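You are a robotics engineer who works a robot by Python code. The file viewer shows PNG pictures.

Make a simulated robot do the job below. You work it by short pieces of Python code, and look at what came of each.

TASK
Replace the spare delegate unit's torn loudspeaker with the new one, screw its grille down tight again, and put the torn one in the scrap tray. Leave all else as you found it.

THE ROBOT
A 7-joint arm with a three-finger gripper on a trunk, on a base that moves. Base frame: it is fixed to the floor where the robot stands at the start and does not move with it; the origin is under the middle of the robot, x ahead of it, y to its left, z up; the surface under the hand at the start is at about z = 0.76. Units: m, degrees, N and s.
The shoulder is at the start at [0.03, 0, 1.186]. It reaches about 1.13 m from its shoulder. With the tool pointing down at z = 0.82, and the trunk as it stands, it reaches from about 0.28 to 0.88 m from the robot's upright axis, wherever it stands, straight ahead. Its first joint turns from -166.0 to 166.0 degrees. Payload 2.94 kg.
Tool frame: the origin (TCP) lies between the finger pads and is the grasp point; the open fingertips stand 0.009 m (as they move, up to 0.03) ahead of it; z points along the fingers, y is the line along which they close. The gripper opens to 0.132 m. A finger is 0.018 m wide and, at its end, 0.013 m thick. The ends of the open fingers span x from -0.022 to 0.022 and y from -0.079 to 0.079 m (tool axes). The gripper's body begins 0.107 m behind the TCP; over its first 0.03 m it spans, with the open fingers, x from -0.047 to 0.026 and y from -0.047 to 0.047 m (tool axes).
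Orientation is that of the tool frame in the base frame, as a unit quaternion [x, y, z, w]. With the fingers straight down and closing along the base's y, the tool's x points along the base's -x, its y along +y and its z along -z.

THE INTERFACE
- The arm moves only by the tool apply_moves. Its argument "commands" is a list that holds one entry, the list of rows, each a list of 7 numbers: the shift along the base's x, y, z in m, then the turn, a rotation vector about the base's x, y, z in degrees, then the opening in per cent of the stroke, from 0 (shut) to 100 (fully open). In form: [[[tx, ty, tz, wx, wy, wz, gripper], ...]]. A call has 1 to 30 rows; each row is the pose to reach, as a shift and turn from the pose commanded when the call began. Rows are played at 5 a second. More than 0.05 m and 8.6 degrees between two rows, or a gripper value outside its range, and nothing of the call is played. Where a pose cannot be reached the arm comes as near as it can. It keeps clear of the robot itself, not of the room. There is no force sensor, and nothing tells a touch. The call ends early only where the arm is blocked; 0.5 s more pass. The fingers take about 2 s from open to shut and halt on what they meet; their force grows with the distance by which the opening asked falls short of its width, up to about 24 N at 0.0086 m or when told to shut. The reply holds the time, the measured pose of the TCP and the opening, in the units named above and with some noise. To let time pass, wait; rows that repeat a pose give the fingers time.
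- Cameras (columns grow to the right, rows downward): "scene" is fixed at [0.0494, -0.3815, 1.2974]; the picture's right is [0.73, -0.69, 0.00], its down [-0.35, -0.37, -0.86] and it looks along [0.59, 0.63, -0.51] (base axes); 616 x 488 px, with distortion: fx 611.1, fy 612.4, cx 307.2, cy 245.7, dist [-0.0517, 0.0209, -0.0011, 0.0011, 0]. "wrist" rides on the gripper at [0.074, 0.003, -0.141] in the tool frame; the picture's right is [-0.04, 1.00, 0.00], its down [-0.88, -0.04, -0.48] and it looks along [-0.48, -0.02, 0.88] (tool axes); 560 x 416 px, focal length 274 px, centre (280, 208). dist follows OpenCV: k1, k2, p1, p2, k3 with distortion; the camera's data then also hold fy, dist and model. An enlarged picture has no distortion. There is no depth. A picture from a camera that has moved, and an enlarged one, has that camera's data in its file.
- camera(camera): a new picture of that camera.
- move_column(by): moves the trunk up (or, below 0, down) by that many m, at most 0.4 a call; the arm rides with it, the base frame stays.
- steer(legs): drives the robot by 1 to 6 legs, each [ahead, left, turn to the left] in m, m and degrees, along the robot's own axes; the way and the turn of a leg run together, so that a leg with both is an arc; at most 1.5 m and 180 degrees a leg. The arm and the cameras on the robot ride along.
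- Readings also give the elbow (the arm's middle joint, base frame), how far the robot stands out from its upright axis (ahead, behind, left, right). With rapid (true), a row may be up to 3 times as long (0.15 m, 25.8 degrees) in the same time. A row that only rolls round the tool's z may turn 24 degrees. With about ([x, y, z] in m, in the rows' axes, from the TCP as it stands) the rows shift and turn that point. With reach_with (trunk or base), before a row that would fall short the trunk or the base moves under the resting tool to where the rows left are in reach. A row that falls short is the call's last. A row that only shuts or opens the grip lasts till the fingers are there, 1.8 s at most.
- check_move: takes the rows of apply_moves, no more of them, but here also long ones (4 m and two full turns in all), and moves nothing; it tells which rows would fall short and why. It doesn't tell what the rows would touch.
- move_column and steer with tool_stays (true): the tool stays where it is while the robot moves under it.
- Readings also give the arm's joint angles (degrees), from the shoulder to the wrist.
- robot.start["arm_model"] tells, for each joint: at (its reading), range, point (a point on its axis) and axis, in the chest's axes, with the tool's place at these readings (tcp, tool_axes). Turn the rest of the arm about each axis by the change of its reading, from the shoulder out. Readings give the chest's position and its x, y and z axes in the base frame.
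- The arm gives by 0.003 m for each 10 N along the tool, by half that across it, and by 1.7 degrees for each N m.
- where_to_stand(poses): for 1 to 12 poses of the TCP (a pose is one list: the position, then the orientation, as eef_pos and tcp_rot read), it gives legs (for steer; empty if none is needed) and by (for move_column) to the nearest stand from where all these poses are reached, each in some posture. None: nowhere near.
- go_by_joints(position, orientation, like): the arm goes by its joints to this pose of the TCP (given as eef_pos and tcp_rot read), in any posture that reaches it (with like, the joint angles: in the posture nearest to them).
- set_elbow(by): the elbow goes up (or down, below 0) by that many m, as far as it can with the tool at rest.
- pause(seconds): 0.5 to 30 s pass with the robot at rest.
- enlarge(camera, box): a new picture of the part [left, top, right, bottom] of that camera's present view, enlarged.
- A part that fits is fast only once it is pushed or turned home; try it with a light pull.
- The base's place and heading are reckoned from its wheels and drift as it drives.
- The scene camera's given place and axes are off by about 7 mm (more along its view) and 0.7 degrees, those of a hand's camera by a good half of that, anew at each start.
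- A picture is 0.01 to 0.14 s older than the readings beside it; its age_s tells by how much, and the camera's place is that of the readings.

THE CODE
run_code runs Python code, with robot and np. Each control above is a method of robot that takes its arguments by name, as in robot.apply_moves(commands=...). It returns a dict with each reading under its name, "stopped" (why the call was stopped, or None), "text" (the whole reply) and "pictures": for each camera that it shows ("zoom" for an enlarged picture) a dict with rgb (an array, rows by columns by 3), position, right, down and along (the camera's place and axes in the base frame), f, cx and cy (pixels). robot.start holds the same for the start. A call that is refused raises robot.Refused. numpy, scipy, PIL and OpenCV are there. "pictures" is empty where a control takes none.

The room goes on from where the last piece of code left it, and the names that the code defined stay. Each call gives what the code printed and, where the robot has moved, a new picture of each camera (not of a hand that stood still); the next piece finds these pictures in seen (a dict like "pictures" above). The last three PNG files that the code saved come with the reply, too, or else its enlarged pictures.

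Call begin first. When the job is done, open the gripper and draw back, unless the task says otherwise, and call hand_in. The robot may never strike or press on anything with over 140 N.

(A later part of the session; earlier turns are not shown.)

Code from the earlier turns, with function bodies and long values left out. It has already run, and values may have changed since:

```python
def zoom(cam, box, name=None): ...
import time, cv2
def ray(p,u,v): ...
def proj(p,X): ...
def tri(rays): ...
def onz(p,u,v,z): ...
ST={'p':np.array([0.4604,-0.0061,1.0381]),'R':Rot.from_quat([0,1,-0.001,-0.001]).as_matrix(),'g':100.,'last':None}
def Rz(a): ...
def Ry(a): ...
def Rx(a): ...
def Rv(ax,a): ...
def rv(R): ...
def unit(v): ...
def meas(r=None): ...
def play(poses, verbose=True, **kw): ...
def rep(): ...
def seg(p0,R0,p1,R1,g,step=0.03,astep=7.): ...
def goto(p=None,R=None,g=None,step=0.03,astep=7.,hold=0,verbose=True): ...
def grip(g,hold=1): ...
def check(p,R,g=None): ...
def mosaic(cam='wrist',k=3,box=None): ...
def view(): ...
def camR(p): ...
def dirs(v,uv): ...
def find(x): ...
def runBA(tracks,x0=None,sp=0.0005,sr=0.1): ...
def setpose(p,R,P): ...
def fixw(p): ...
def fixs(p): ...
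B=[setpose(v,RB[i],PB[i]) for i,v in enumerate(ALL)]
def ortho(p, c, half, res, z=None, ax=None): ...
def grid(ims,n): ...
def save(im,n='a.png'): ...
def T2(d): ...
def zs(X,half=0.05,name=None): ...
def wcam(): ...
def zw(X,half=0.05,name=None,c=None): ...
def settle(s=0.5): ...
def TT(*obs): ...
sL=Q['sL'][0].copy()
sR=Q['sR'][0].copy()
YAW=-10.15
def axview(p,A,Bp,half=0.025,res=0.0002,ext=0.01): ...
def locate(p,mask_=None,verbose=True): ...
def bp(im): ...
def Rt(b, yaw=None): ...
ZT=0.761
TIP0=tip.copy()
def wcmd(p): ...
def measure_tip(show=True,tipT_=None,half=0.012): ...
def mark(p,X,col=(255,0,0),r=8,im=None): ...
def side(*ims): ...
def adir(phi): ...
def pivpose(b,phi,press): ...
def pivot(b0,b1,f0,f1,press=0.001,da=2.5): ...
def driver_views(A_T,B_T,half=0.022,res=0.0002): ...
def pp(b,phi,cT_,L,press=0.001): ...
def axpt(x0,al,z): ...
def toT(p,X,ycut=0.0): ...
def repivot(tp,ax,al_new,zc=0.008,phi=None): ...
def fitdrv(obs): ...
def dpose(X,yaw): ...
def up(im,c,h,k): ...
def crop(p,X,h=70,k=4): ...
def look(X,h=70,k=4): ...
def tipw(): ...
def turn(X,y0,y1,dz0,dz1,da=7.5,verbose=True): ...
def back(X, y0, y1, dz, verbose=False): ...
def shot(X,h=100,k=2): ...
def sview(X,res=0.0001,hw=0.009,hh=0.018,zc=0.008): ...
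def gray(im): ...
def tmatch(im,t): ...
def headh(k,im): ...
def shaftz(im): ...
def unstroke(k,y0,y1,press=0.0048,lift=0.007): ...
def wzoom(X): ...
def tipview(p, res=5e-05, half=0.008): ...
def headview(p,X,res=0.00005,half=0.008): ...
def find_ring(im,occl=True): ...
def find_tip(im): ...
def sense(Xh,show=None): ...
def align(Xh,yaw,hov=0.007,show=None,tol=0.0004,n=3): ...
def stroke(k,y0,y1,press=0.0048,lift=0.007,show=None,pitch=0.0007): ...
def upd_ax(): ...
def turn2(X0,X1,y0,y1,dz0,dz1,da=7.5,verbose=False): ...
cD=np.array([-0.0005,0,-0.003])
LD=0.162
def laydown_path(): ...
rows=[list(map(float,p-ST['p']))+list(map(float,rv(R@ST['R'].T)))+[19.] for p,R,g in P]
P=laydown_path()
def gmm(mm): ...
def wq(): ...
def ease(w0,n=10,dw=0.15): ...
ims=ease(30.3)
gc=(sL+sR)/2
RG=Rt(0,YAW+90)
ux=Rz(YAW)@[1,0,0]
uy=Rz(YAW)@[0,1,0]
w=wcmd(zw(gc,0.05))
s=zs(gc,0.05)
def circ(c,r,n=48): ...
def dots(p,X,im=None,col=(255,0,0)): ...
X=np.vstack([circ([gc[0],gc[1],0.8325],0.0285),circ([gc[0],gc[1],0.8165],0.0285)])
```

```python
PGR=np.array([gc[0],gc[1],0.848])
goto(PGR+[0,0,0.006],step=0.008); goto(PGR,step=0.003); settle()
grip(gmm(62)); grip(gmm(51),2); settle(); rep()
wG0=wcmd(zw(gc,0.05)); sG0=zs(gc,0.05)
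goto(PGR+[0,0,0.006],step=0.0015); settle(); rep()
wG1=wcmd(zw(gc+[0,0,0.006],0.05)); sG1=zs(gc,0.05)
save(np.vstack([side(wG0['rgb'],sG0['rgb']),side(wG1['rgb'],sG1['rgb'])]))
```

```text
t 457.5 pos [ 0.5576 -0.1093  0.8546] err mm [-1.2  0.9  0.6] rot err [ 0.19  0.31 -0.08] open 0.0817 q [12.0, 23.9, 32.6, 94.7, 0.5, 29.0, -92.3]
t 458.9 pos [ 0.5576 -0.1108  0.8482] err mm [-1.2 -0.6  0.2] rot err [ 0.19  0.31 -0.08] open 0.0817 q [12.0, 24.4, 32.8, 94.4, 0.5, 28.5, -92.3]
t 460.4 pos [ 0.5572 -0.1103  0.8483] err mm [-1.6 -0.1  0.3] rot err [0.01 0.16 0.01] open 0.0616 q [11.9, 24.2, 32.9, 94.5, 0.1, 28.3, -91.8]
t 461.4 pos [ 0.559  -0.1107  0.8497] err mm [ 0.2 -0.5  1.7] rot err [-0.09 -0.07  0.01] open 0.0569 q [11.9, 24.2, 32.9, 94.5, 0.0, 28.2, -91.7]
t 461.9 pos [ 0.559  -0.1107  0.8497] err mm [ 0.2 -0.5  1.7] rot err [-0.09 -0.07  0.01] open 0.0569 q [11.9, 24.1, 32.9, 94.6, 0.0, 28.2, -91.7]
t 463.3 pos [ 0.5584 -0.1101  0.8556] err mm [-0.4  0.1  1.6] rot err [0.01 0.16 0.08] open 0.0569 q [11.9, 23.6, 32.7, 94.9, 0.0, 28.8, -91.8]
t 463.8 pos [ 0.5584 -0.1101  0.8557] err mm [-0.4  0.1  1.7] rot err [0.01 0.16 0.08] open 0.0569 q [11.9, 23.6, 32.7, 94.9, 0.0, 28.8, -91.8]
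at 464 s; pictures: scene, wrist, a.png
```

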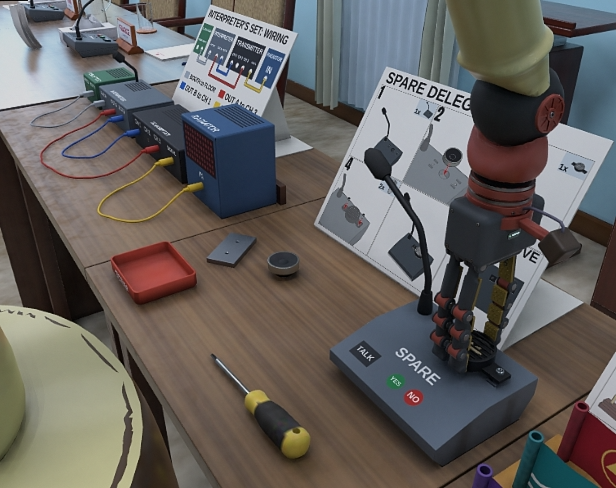

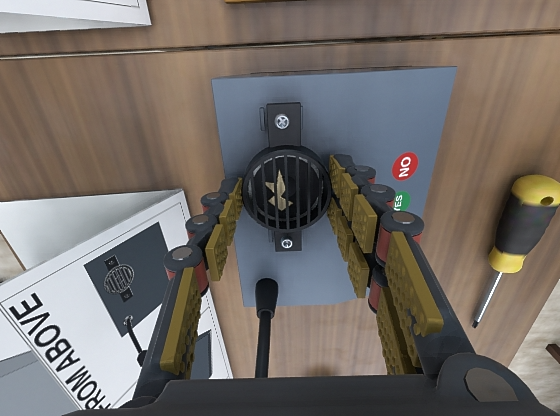

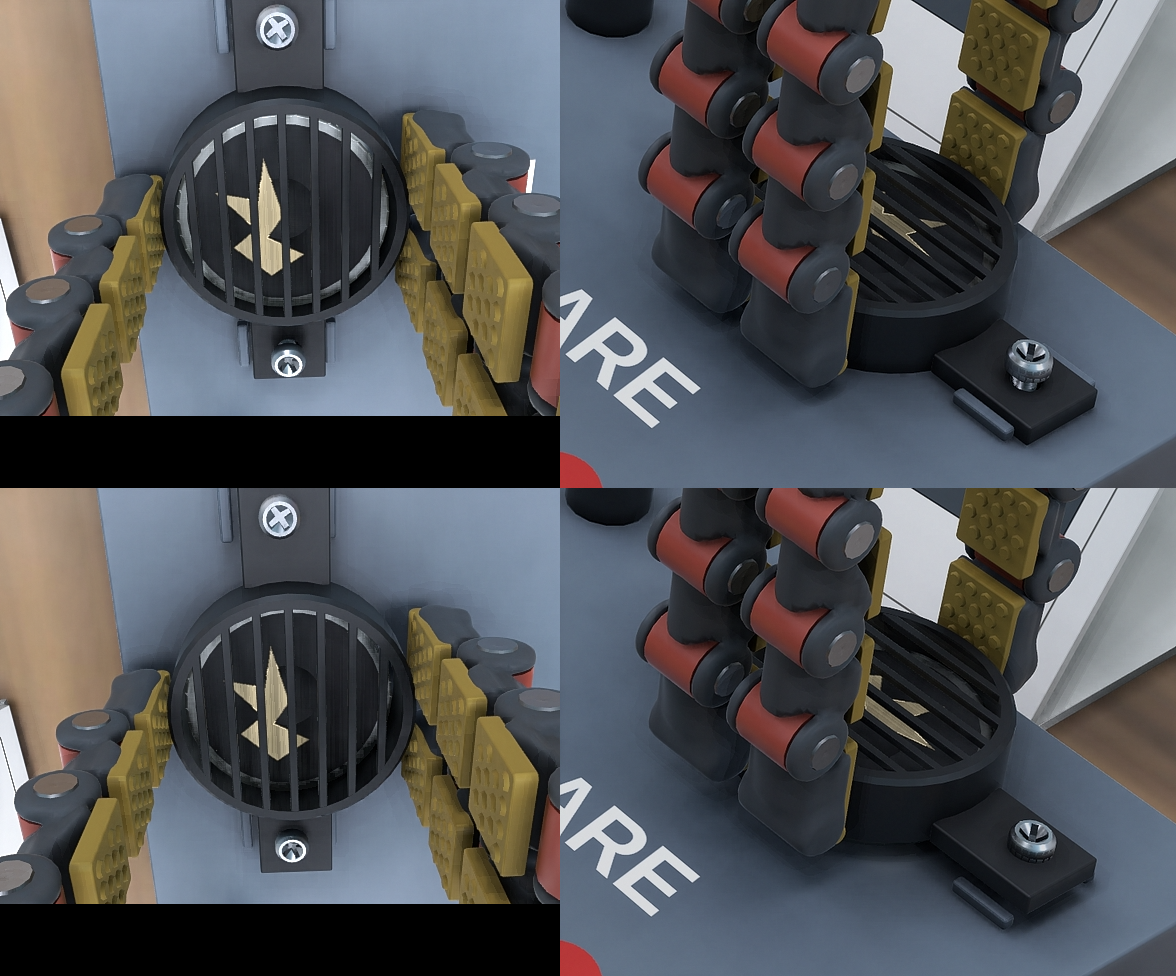

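```python
goto(PGR+[0,0,0.02],step=0.003); goto(PGR+[0,0,0.04],step=0.008); settle()
s1=zs(gc+[0,0,0.015],0.05)
PARK=np.array([0.475,0.125,PGR[2]-0.8165+ZT])
goto([0.475,-0.10,0.888],step=0.015); goto([0.475,0.125,0.888],step=0.02); goto(PARK+[0,0,0.012],step=0.015); settle(); rep()
s2=zs(PARK-[0,0,0.02],0.05)
save(side(s1['rgb'],s2['rgb']))
```

```text
t 465.3 pos [ 0.5585 -0.1088  0.8691] err mm [-0.3  1.4  1.1] rot err [0.03 0.32 0.08] open 0.0569 q [11.8, 22.4, 32.1, 95.3, 0.0, 30.2, -91.7]
t 466.3 pos [ 0.5586 -0.1096  0.8893] err mm [-0.2  0.6  1.3] rot err [0.03 0.32 0.08] open 0.0569 q [11.9, 20.7, 31.3, 95.9, 0.1, 32.1, -91.9]
t 468.6 pos [ 0.4743 -0.1004  0.889 ] err mm [-0.7 -0.4  1. ] rot err [0.03 0.32 0.08] open 0.0569 q [12.8, 11.7, 35.4, 107.5, 0.0, 25.5, -92.7]
t 471.6 pos [0.4742 0.1257 0.8894] err mm [-0.8  0.7  1.4] rot err [-0.04  0.41 -0.15] open 0.0569 q [-15.6, 12.1, 35.4, 106.5, 0.3, 26.1, -64.5]
t 473.9 pos [0.4745 0.1255 0.8046] err mm [-0.5  0.5  0.1] rot err [-0.06  0.25  0.01] open 0.0569 q [-15.6, 20.6, 39.8, 101.9, 0.4, 17.6, -64.6]
t 474.4 pos [0.4745 0.1255 0.8047] err mm [-0.5  0.5  0.2] rot err [-0.06  0.25  0.01] open 0.0569 q [-15.6, 20.6, 39.8, 102.0, 0.3, 17.6, -64.5]
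at 474 s; pictures: scene, wrist, a.png
```

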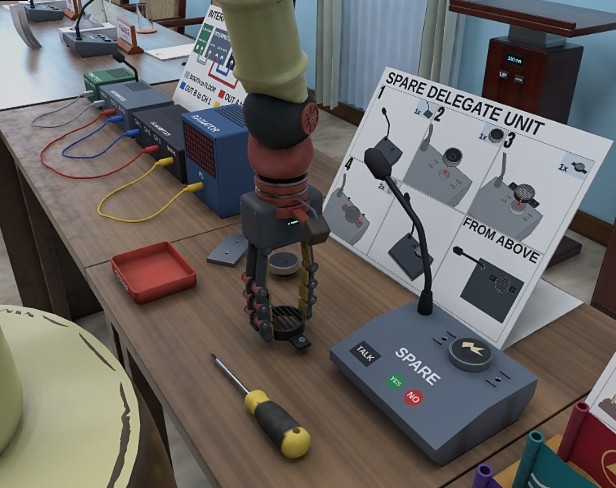

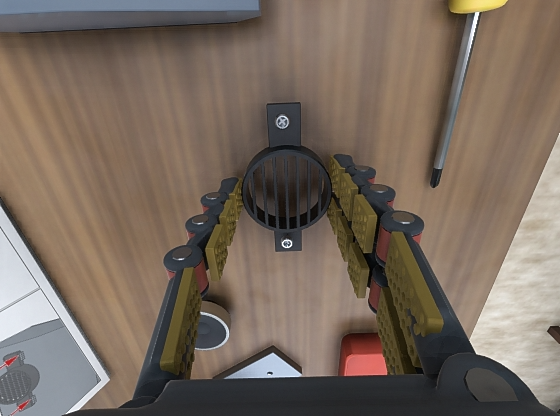

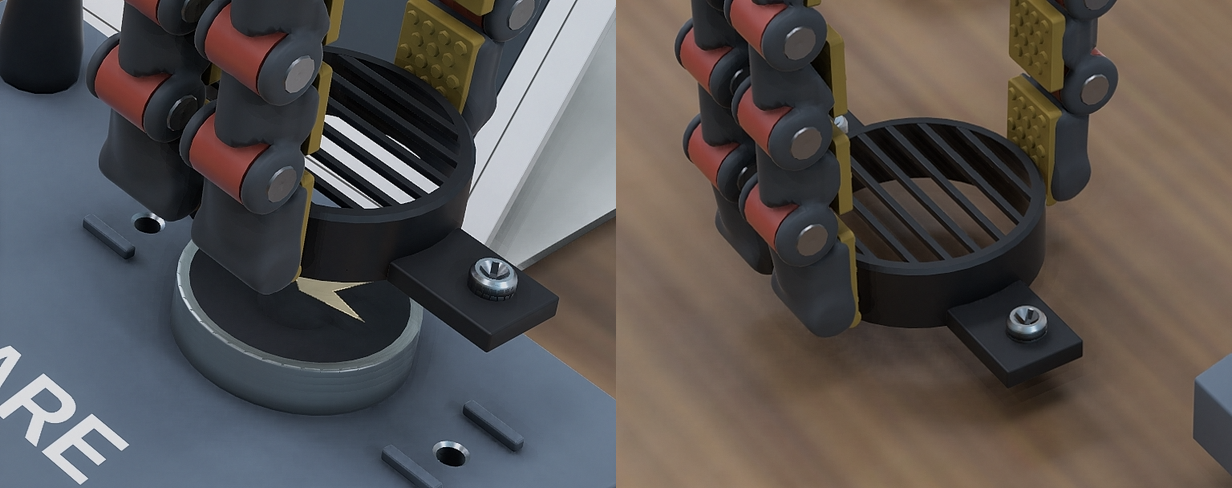

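```python
goto(PARK+[0,0,0.004],step=0.002); settle(); a=zs(PARK-[0,0.02,0.02],0.03)
goto(PARK+[0,0,0.0],step=0.001); settle(); rep(); b=zs(PARK-[0,0.02,0.02],0.03); w=wcmd(zw(PARK-[0,0,0.025],0.055))
save(side(a['rgb'],b['rgb'],w['rgb']))
```

```text
t 475.9 pos [0.4743 0.1247 0.7959] err mm [-0.7 -0.3 -0.6] rot err [-0.06  0.25  0.01] open 0.0569 q [-15.6, 21.4, 40.2, 101.5, 0.3, 16.9, -64.6]
t 477.7 pos [0.4743 0.1256 0.7932] err mm [-0.7  0.6  0.7] rot err [0.1  0.23 0.01] open 0.0569 q [-15.5, 21.9, 40.4, 101.2, 0.5, 16.5, -64.8]
t 478.4 pos [0.4743 0.1255 0.7932] err mm [-0.7  0.5  0.7] rot err [-0.06  0.25  0.01] open 0.0569 q [-15.5, 21.9, 40.4, 101.2, 0.4, 16.6, -64.7]
at 478 s; pictures: scene, wrist, a.png
```

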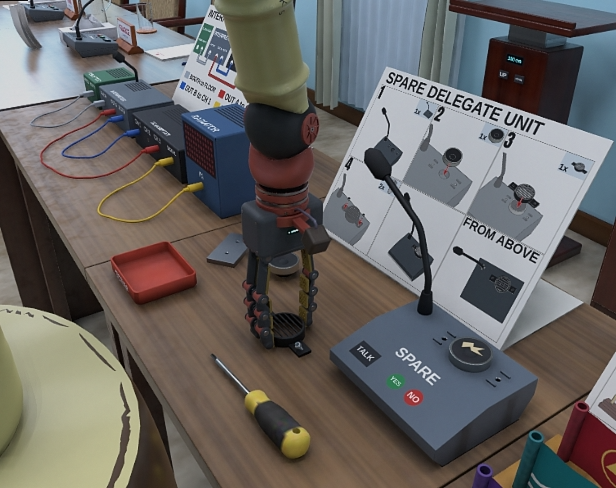

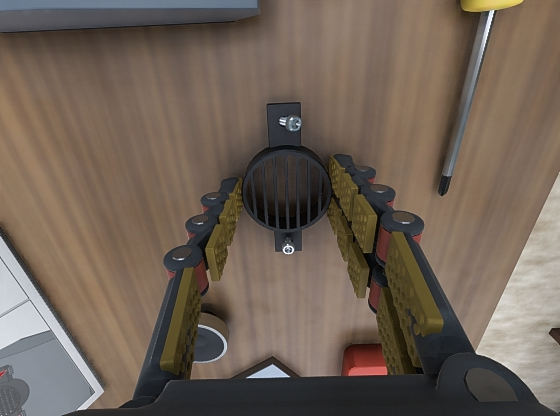

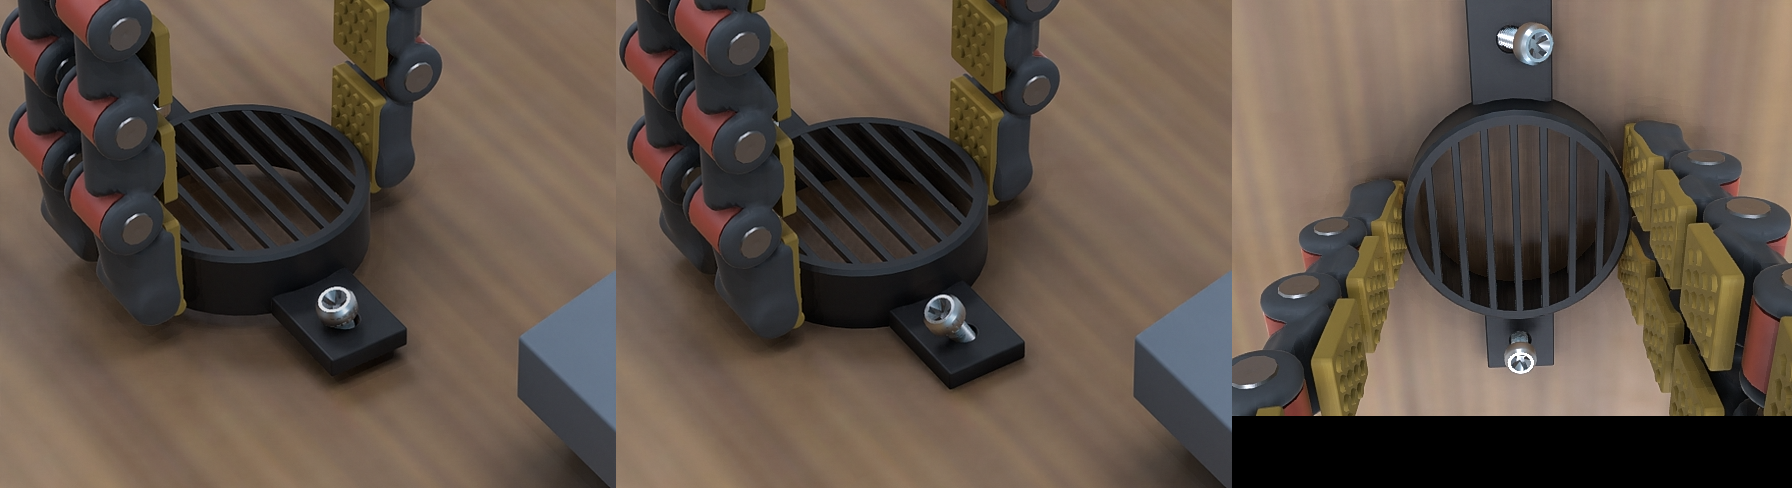

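```python
XR=PARK*[1,1,0]-uy*0.043+[0,0,ZT+0.01]; XL=PARK*[1,1,0]+uy*0.043+[0,0,ZT+0.01]
def two(dz=0):
    d=np.array([0,0,dz]); return np.hstack([crop(wzoom(XR+d),XR+d,130,2)['rgb'],crop(zs(XR+d,0.005),XR+d,130,2)['rgb'],crop(wzoom(XL+d),XL+d,130,2)['rgb']])
save(two())
```

```text
at 478 s; pictures: a.png
```

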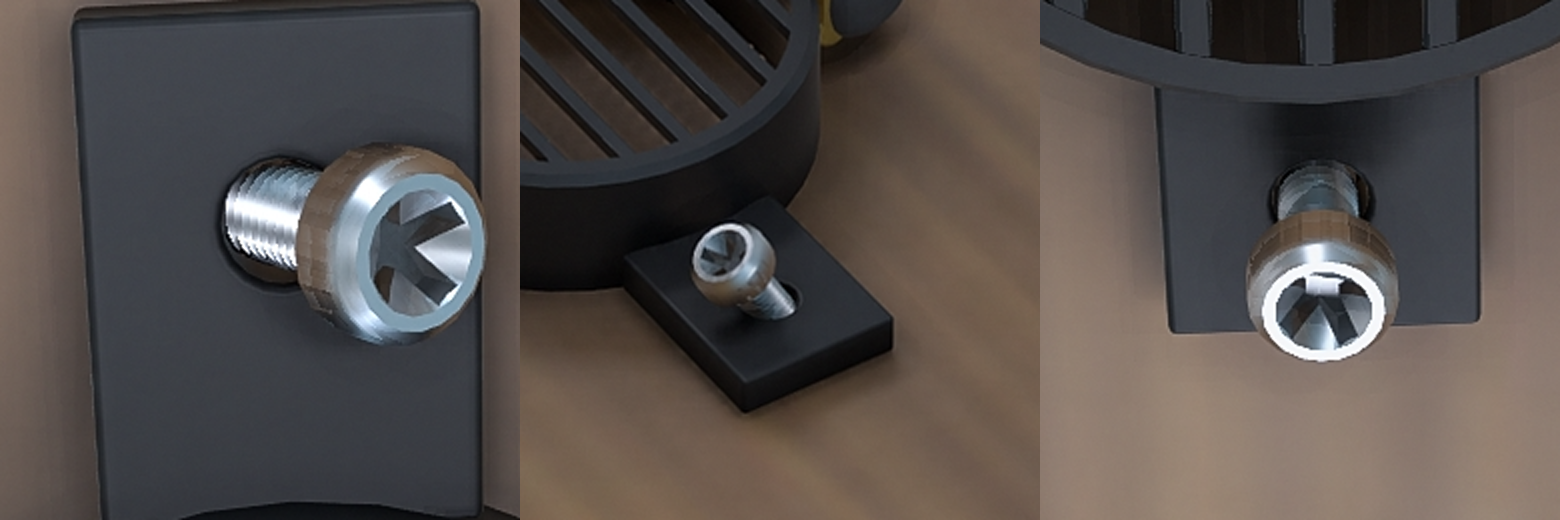

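```python
ims=[]
for dz,dx in ((0.0012,0.0007),(0.0025,0.0013)):
    goto(PARK+[0,0,dz]+ux*dx,step=0.0005); settle(); ims.append(two())
save(np.vstack(ims))
```

```text
t 479.2 pos [0.4743 0.1244 0.7944] err mm [-1.4 -0.5  0.7] rot err [-0.06  0.25  0.01] open 0.0569 q [-15.6, 21.7, 40.3, 101.3, 0.3, 16.7, -64.6]
t 481.3 pos [0.4748 0.1245 0.7968] err mm [-1.5 -0.3  1.8] rot err [-0.06  0.25  0.01] open 0.0569 q [-15.6, 21.6, 40.2, 101.3, 0.3, 16.9, -64.6]
at 482 s; pictures: scene, wrist, a.png
```

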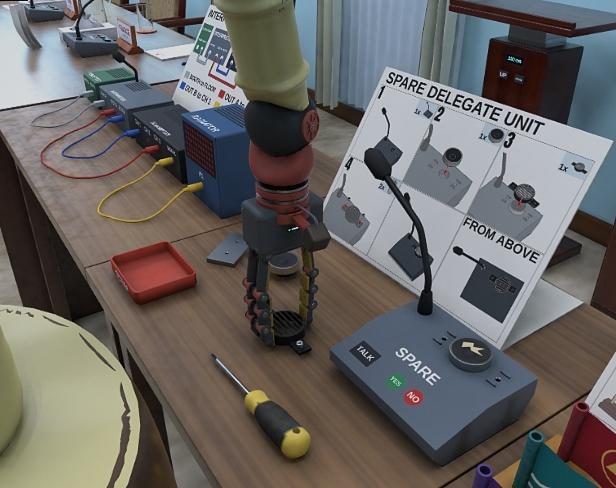

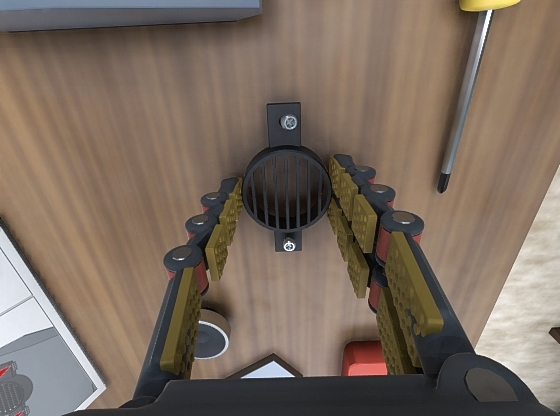

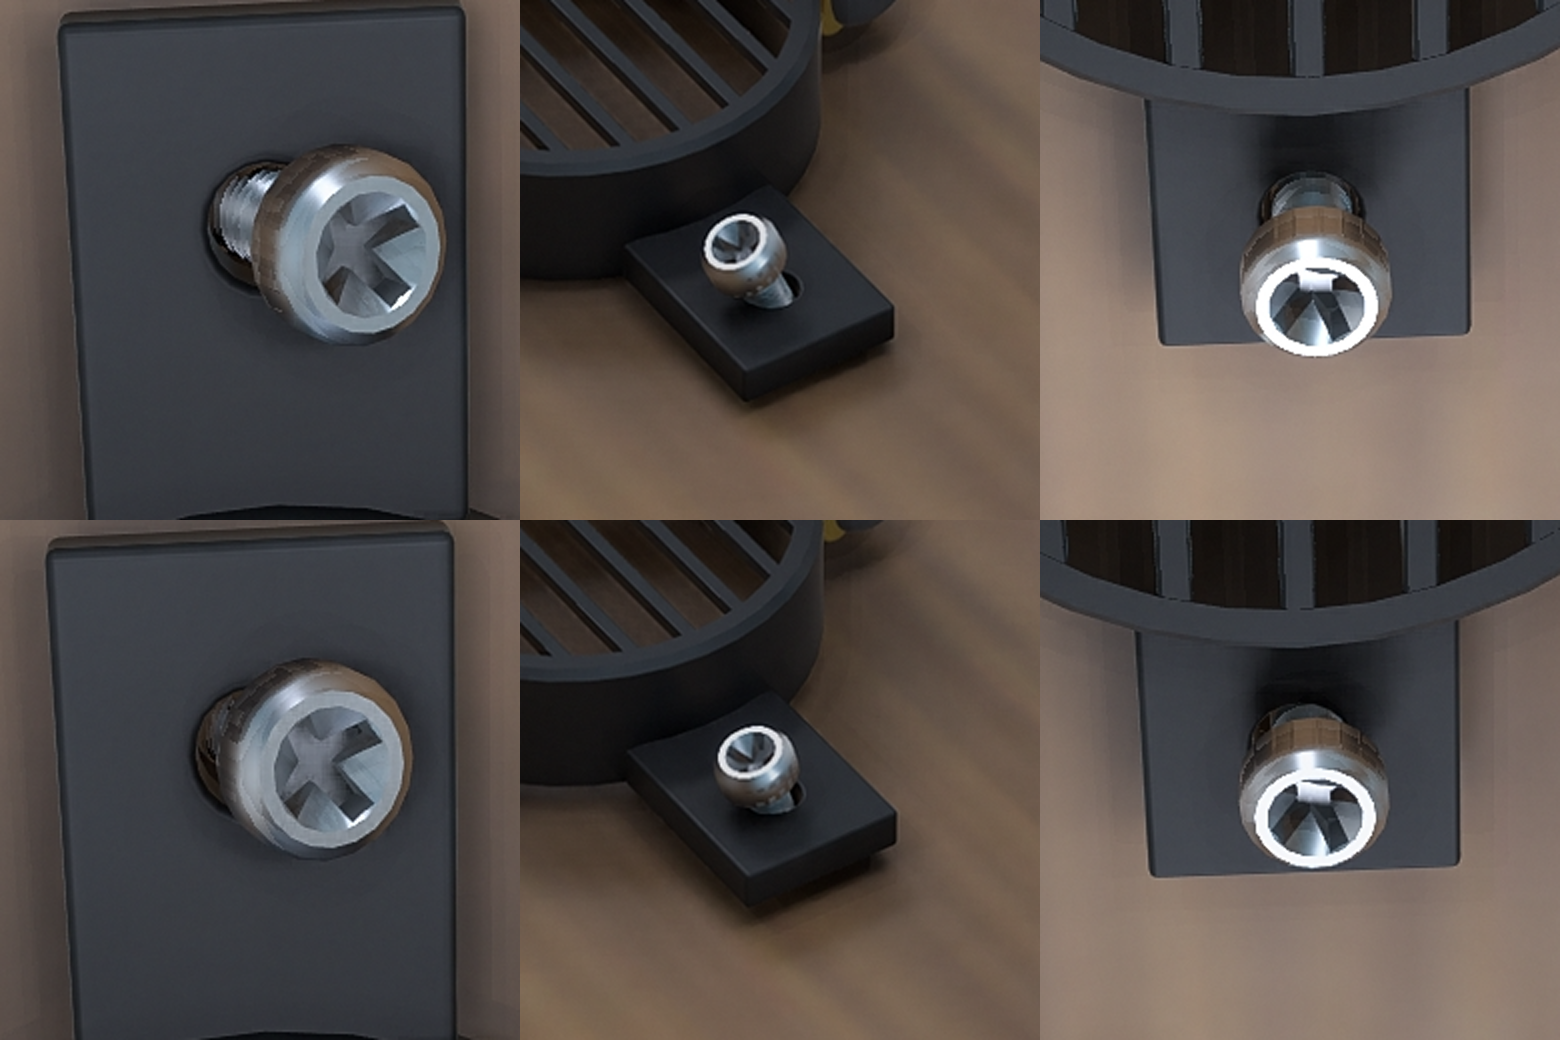

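```python
goto(PARK+[0,0,0.012]+ux*0.0013,step=0.001); settle(); save(two(0.008))
pc=np.array([onz(B[12],*uv,0.7693) for uv in ((693,699),(771,712),(703,793),(621,781))]); print(pc,pc.mean(0),np.linalg.norm(pc-np.roll(pc,1,0),axis=1))
print([onz(B[12],*uv,0.786) for uv in ((332,775),(508,726),(587,822),(409,881))])
```

```text
t 484.2 pos [0.476  0.1259 0.8041] err mm [-0.3  1.1 -0.4] rot err [-0.06  0.25  0.01] open 0.0569 q [-15.5, 20.6, 39.8, 101.8, 0.3, 17.8, -64.6]
[[0.5832 0.3904 0.7693]
 [0.6068 0.3476 0.7693]
 [0.5252 0.3051 0.7693]
 [0.5002 0.345  0.7693]] [0.5539 0.347  0.7693] [0.0946 0.0488 0.092  0.047 ]
[array([0.3782, 0.4306, 0.786 ]), array([0.4735, 0.4113, 0.786 ]), array([0.4505, 0.3018, 0.786 ]), array([0.3586, 0.3171, 0.786 ])]
at 485 s; pictures: scene, wrist, a.png
```

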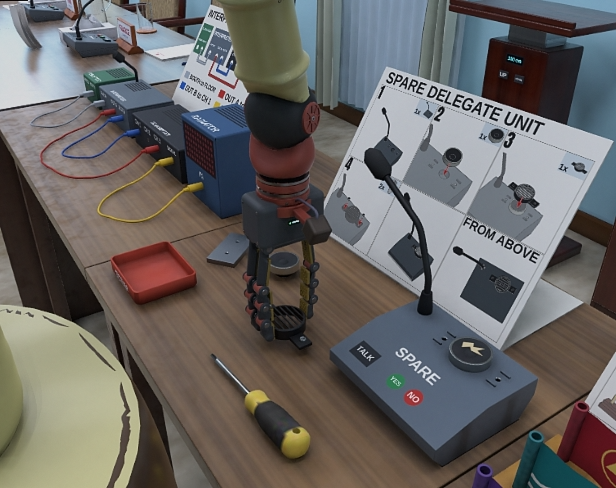

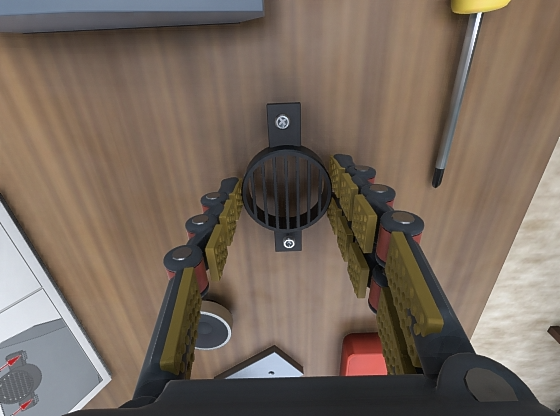

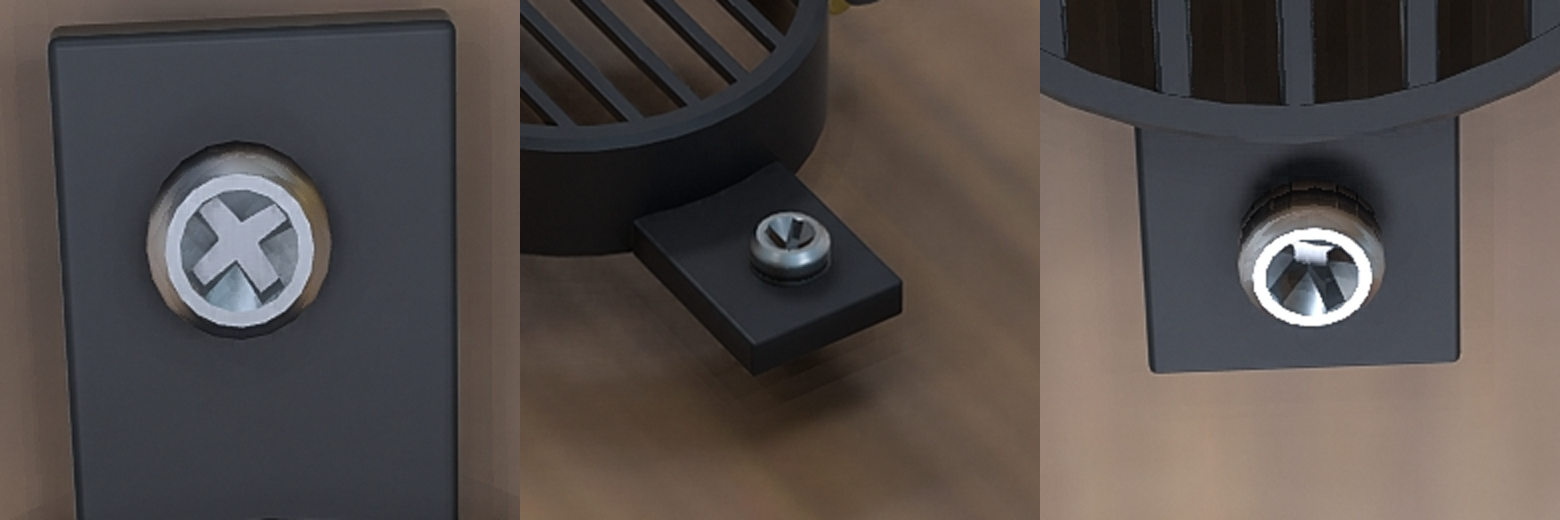

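```python
RP=Rt(0,27.3+90); PP=np.array([0.5538,0.3473,0.801])
goto([0.476,0.125,0.85],step=0.012); goto([0.49,0.28,0.85],RP,step=0.02,astep=4); goto(PP+[0,0,0.04],step=0.02); goto(PP+[0,0,0.012],step=0.008); settle(); rep()
a=zs(PP-[0,0,0.02],0.06); w=wcmd(zw(PP-[0,0,0.025],0.06))
goto(PP+[0,0,0.003],step=0.002); goto(PP,step=0.001); settle(); rep()
b=zs(PP-[0,0,0.02],0.06); w2=wcmd(zw(PP-[0,0,0.025],0.06))
save(np.vstack([side(a['rgb'],w['rgb']),side(b['rgb'],w2['rgb'])]))
```

```text
t 485.9 pos [0.4745 0.1238 0.8503] err mm [-1.5 -1.2  0.3] rot err [-0.06  0.25  0.01] open 0.0569 q [-15.5, 15.7, 37.7, 104.4, 0.2, 22.1, -64.6]
t 488.3 pos [0.4901 0.2805 0.8517] err mm [0.1 0.5 1.7] rot err [ 0.4   0.43 -0.39] open 0.0569 q [-31.0, 23.1, 34.2, 94.1, 1.1, 28.4, -86.9]
t 489.9 pos [0.5528 0.3471 0.8429] err mm [-1.  -0.2  1.9] rot err [ 0.12  0.2  -0.07] open 0.0569 q [-33.5, 34.0, 29.2, 80.5, 0.5, 36.0, -84.2]
t 491.1 pos [0.5539 0.3473 0.8126] err mm [ 0.1  0.  -0.4] rot err [ 0.12  0.2  -0.07] open 0.0569 q [-33.4, 36.5, 30.0, 79.2, 0.5, 34.0, -84.3]
t 491.6 pos [0.5538 0.3474 0.8126] err mm [ 0.   0.1 -0.4] rot err [ 0.12  0.2  -0.07] open 0.0569 q [-33.4, 36.6, 29.9, 79.2, 0.5, 34.1, -84.3]
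t 493.0 pos [0.5538 0.3471 0.805 ] err mm [ 0.  -0.2  1. ] rot err [ 0.18  0.29 -0.07] open 0.0569 q [-33.4, 37.5, 30.1, 78.6, 0.5, 33.5, -84.3]
t 494.0 pos [0.5536 0.3464 0.8018] err mm [-0.2 -0.9  0.8] rot err [ 0.18  0.29 -0.07] open 0.0569 q [-33.5, 37.7, 30.2, 78.6, 0.4, 33.3, -84.2]
t 494.5 pos [0.5535 0.3461 0.8018] err mm [-0.3 -1.2  0.8] rot err [ 0.18  0.29 -0.07] open 0.0569 q [-33.4, 37.7, 30.2, 78.6, 0.4, 33.4, -84.2]
at 495 s; pictures: scene, wrist, a.png
```

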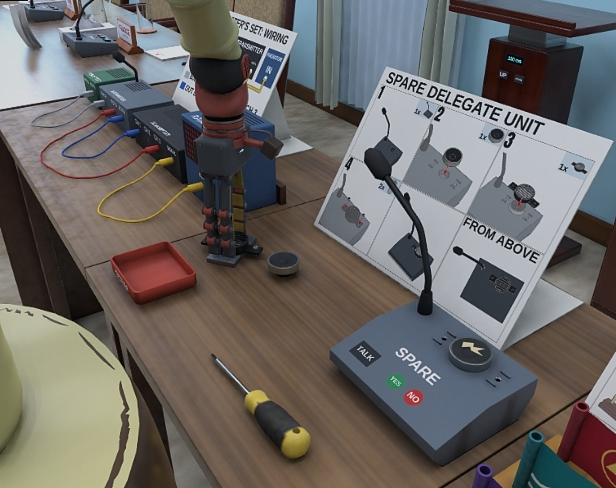

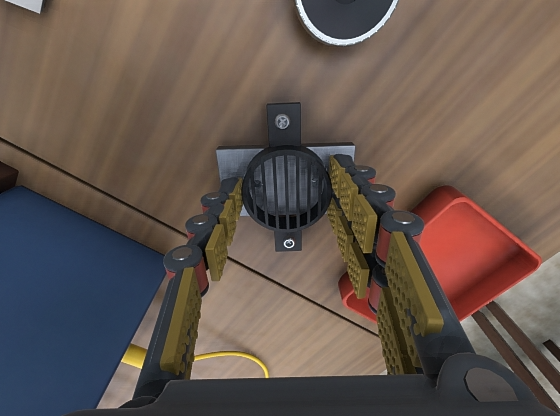

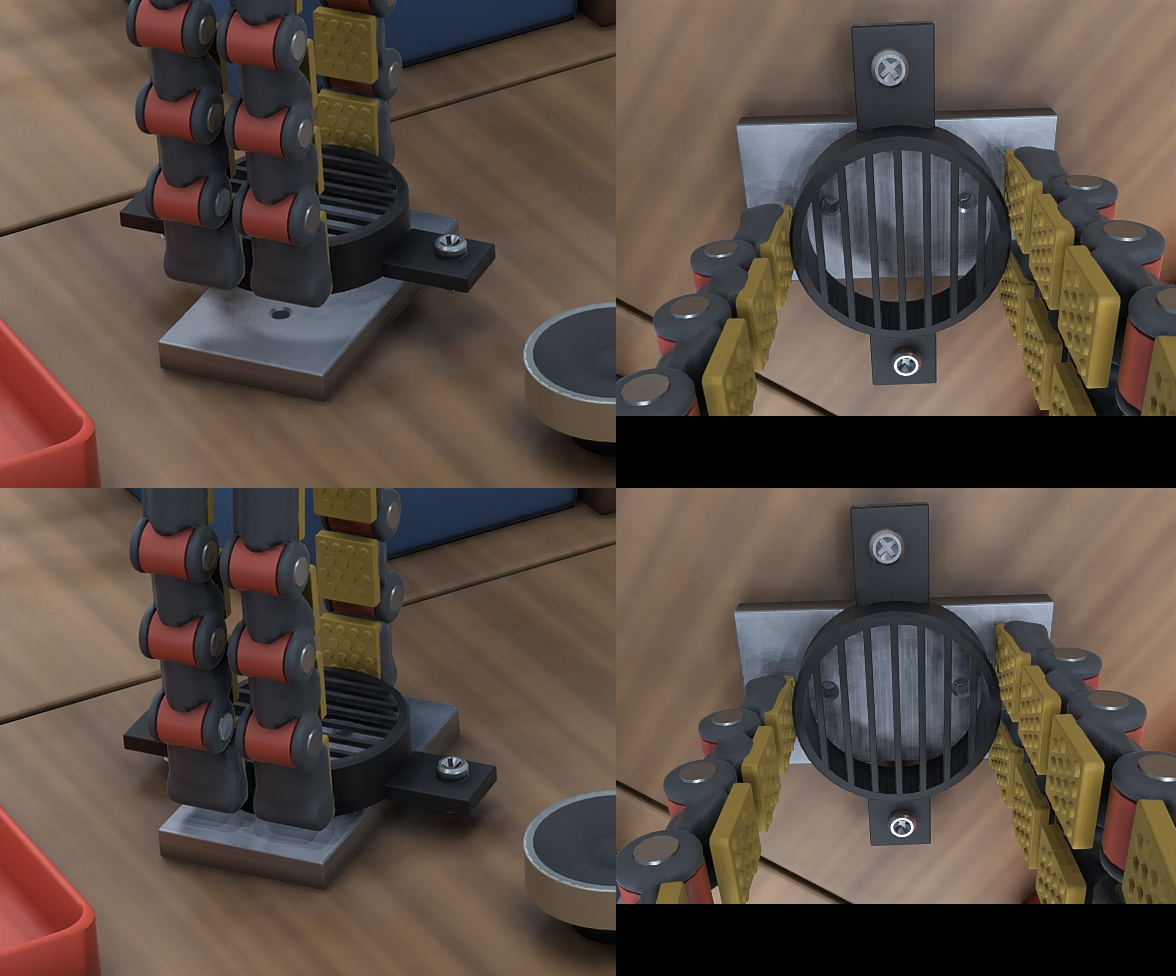

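```python
goto(PP-[0,0,0.0005],hold=1); grip(gmm(72),2); settle()
goto(PP+[0,0,0.04],step=0.008); a=zs(PP-[0,0,0.02],0.05)
goto([0.48,0.22,0.90],RG); goto([0.475,-0.08,0.90]); goto([gc[0],gc[1],0.90]); goto([gc[0],gc[1],0.872],step=0.012); settle(); rep()
w=wcmd(zw(gc,0.04)); s=zs(gc,0.04)
X=np.vstack([circ([gc[0],gc[1],0.8275],0.0245),circ([gc[0],gc[1],0.8165],0.0245)])
save(cv2.resize(side(dots(w,X),dots(s,X)),None,fx=1.4,fy=1.4)); save(a['rgb'],'b.png'); SPK0=(w,s)
```

```text
t 495.0 pos [0.5535 0.3461 0.8017] err mm [-0.3 -1.2  1.2] rot err [-0.08  0.32  0.03] open 0.0569 q [-33.4, 37.9, 30.1, 78.4, 0.4, 33.6, -84.2]
t 496.2 pos [0.5543 0.3474 0.8007] err mm [0.5 0.1 0.2] rot err [-0.17  0.37  0.03] open 0.0722 q [-33.5, 38.0, 30.1, 78.3, 0.3, 33.6, -84.1]
t 498.3 pos [0.5531 0.3468 0.8414] err mm [-0.7 -0.5  0.4] rot err [-0.17  0.37  0.03] open 0.0722 q [-33.5, 34.3, 29.2, 80.1, 0.3, 36.5, -84.1]
t 499.9 pos [0.478  0.2199 0.9012] err mm [-2.  -0.1  1.2] rot err [0.18 0.15 0.01] open 0.0722 q [-25.9, 14.3, 34.4, 101.0, 0.5, 30.2, -54.4]
t 502.6 pos [ 0.4742 -0.0806  0.9017] err mm [-0.8 -0.6  1.7] rot err [0.1  0.23 0.17] open 0.0722 q [10.5, 9.5, 36.9, 107.1, 0.2, 26.6, -90.7]
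t 503.7 pos [ 0.5568 -0.1108  0.9019] err mm [-2.  -0.6  1.9] rot err [0.12 0.4  0.08] open 0.0722 q [12.0, 18.9, 32.9, 94.9, 0.1, 33.5, -92.1]
t 505.1 pos [ 0.5565 -0.11    0.8731] err mm [-2.3  0.2  1.1] rot err [0.03 0.32 0.01] open 0.0722 q [11.9, 21.3, 34.2, 93.8, 0.1, 30.6, -91.9]
t 505.6 pos [ 0.5565 -0.11    0.8732] err mm [-2.3  0.2  1.2] rot err [0.03 0.32 0.01] open 0.0722 q [11.9, 21.3, 34.2, 93.9, 0.1, 30.6, -91.9]
at 506 s; pictures: scene, wrist, a.png, b.png
```

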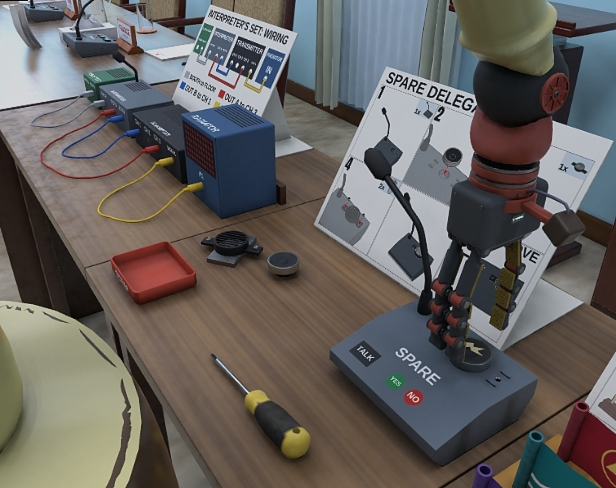

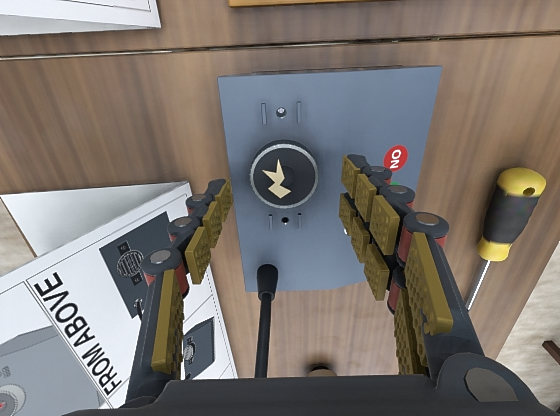

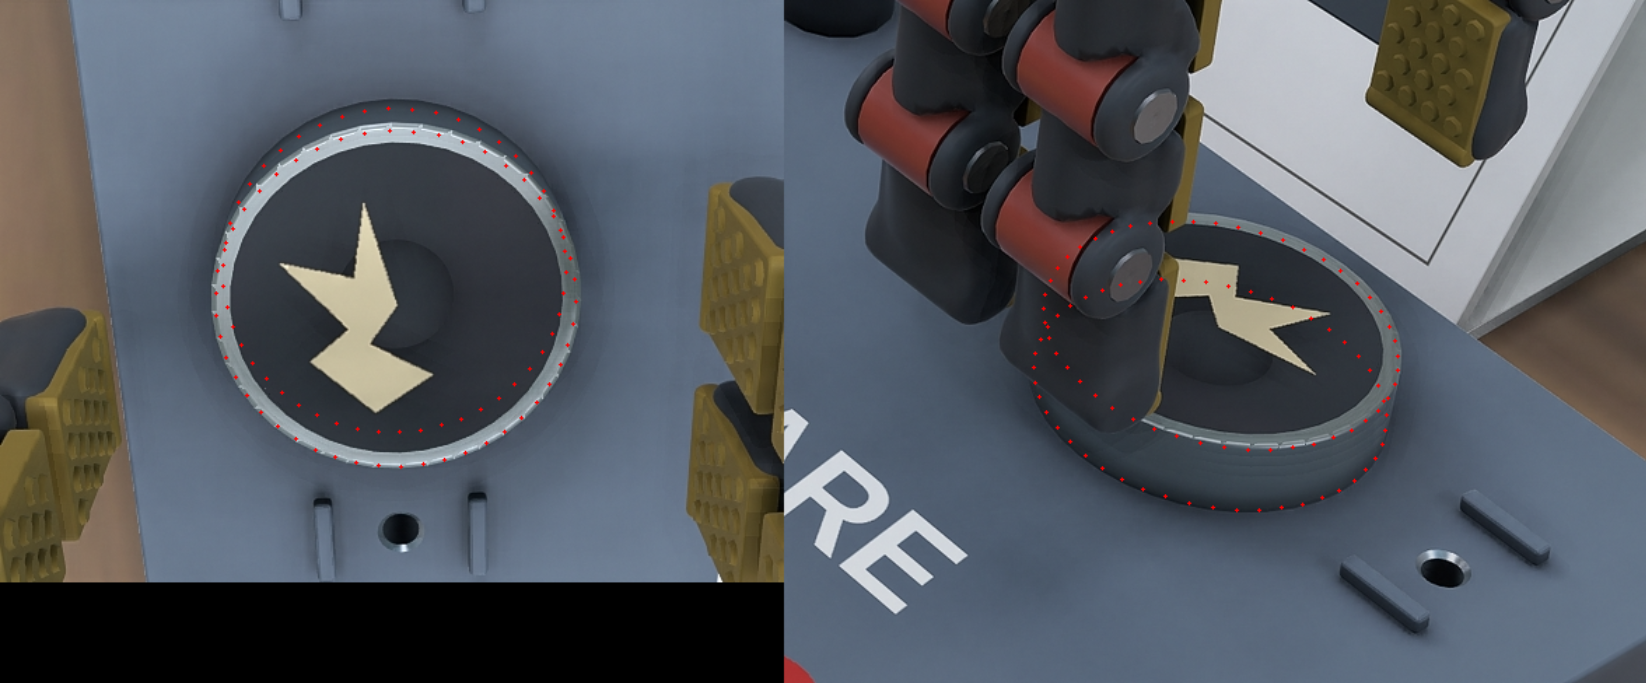

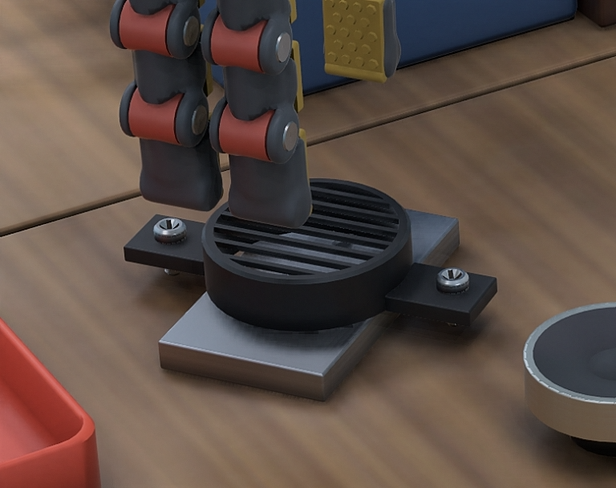

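```python
PS=np.array([gc[0]+0.0003,gc[1],0.8478])
goto(PS+[0,0,0.006],step=0.008,verbose=False); goto(PS,step=0.003); settle()
grip(gmm(56)); grip(gmm(44),2); settle(); rep()
wS0=wcmd(zw(gc,0.05)); sS0=zs(gc,0.05)
goto(PS+[0,0,0.006],step=0.0015); goto(PS+[0,0,0.02],step=0.003); settle(); rep()
wS1=wcmd(zw(gc+[0,0,0.02],0.05)); sS1=zs(gc,0.05)
save(np.vstack([side(wS0['rgb'],sS0['rgb']),side(wS1['rgb'],sS1['rgb'])]))
```

```text
t 507.6 pos [ 0.558  -0.1107  0.8492] err mm [-1.1 -0.5  1.4] rot err [0.03 0.32 0.08] open 0.0722 q [11.9, 23.6, 35.2, 92.8, 0.1, 28.5, -92.0]
t 509.1 pos [ 0.558  -0.1091  0.8508] err mm [-1.1  1.1  3. ] rot err [0.12 0.4  0.17] open 0.0564 q [11.9, 23.6, 35.2, 92.8, 0.0, 28.5, -91.8]
t 510.1 pos [ 0.5576 -0.1112  0.8492] err mm [-1.5 -1.   1.4] rot err [-0.04  0.41  0.01] open 0.0494 q [11.9, 23.6, 35.2, 92.7, 0.0, 28.6, -91.9]
t 510.6 pos [ 0.5576 -0.1112  0.8492] err mm [-1.5 -1.   1.4] rot err [0.03 0.32 0.01] open 0.0494 q [11.9, 23.6, 35.2, 92.7, 0.0, 28.6, -91.8]
t 511.9 pos [ 0.5577 -0.111   0.8555] err mm [-1.4 -0.8  1.7] rot err [-0.15  0.18  0.01] open 0.0494 q [11.9, 23.0, 35.0, 93.1, 0.0, 28.8, -91.9]
t 513.4 pos [ 0.5576 -0.1094  0.8695] err mm [-1.5  0.8  1.7] rot err [-0.04  0.41  0.01] open 0.0494 q [11.8, 21.8, 34.4, 93.5, 0.0, 30.4, -91.7]
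t 513.9 pos [ 0.5577 -0.1095  0.8694] err mm [-1.4  0.7  1.6] rot err [-0.04  0.41  0.01] open 0.0494 q [11.8, 21.8, 34.4, 93.5, 0.0, 30.4, -91.7]
at 514 s; pictures: scene, wrist, a.png
```

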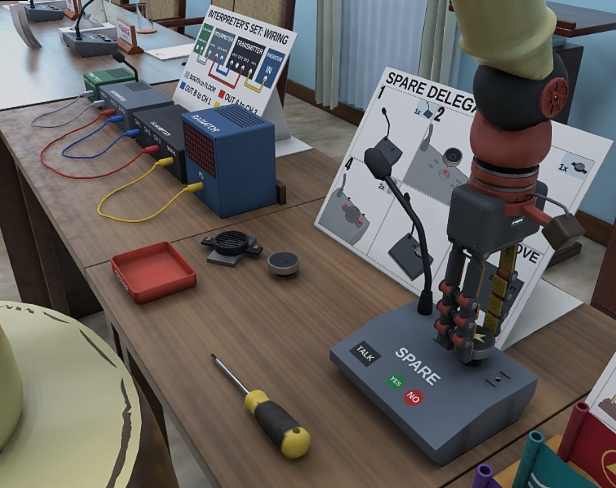

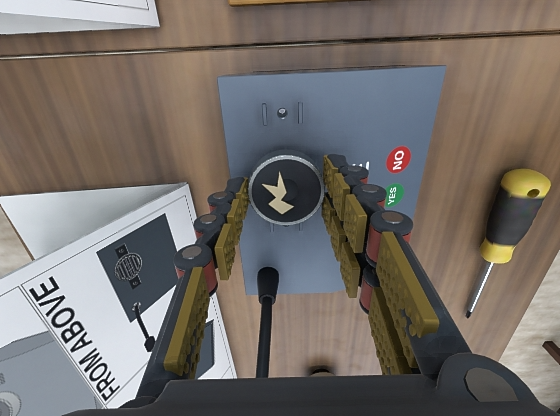

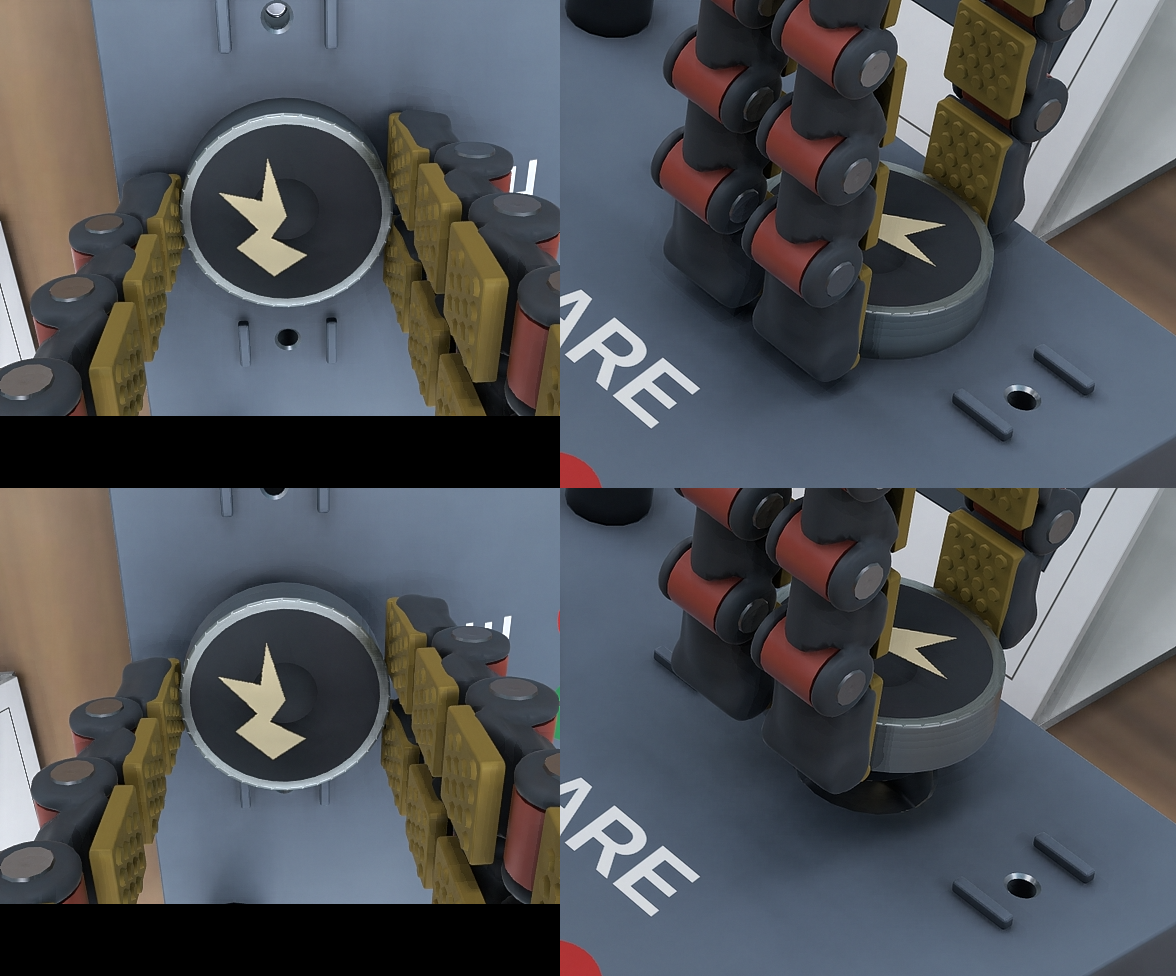

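```python
goto(PS+[0,0,0.045],step=0.01,verbose=False); goto([0.47,-0.07,0.89],step=0.02,verbose=False)
hole_s=zs(gc-[0,0,0.008],0.04)
TR=np.array([0.4155,0.365,0.808]); RT=Rt(0,-11)
goto([0.43,0.22,0.89],RT,step=0.025); goto(TR+[0,0,0.06],step=0.025); goto(TR+[0,0,0.03],step=0.012); settle(); rep()
w=wcmd(zw(TR-[0,0,0.03],0.08)); s=zs(TR-[0,0,0.02],0.07)
save(side(w['rgb'],s['rgb'],hole_s['rgb']))
```

```text
t 519.5 pos [0.4288 0.2202 0.8911] err mm [-1.2  0.2  1.1] rot err [ 0.23 -0.02 -0.02] open 0.0494 q [-28.9, 10.5, 37.7, 106.3, 0.2, 25.1, 39.7]
t 521.2 pos [0.4152 0.3652 0.8691] err mm [-0.3  0.2  1.1] rot err [ 0.11 -0.01 -0.02] open 0.0494 q [-43.5, 20.2, 35.4, 95.1, 0.1, 28.9, 54.4]
t 522.4 pos [0.413  0.3655 0.8391] err mm [-2.5  0.5  1.1] rot err [ 0.11 -0.01 -0.02] open 0.0494 q [-43.6, 22.9, 36.7, 93.7, 0.0, 26.2, 54.5]
t 522.9 pos [0.4132 0.3657 0.839 ] err mm [-2.3  0.7  1. ] rot err [ 0.11 -0.01 -0.02] open 0.0494 q [-43.6, 23.0, 36.7, 93.7, 0.0, 26.2, 54.5]
at 523 s; pictures: scene, wrist, a.png
```

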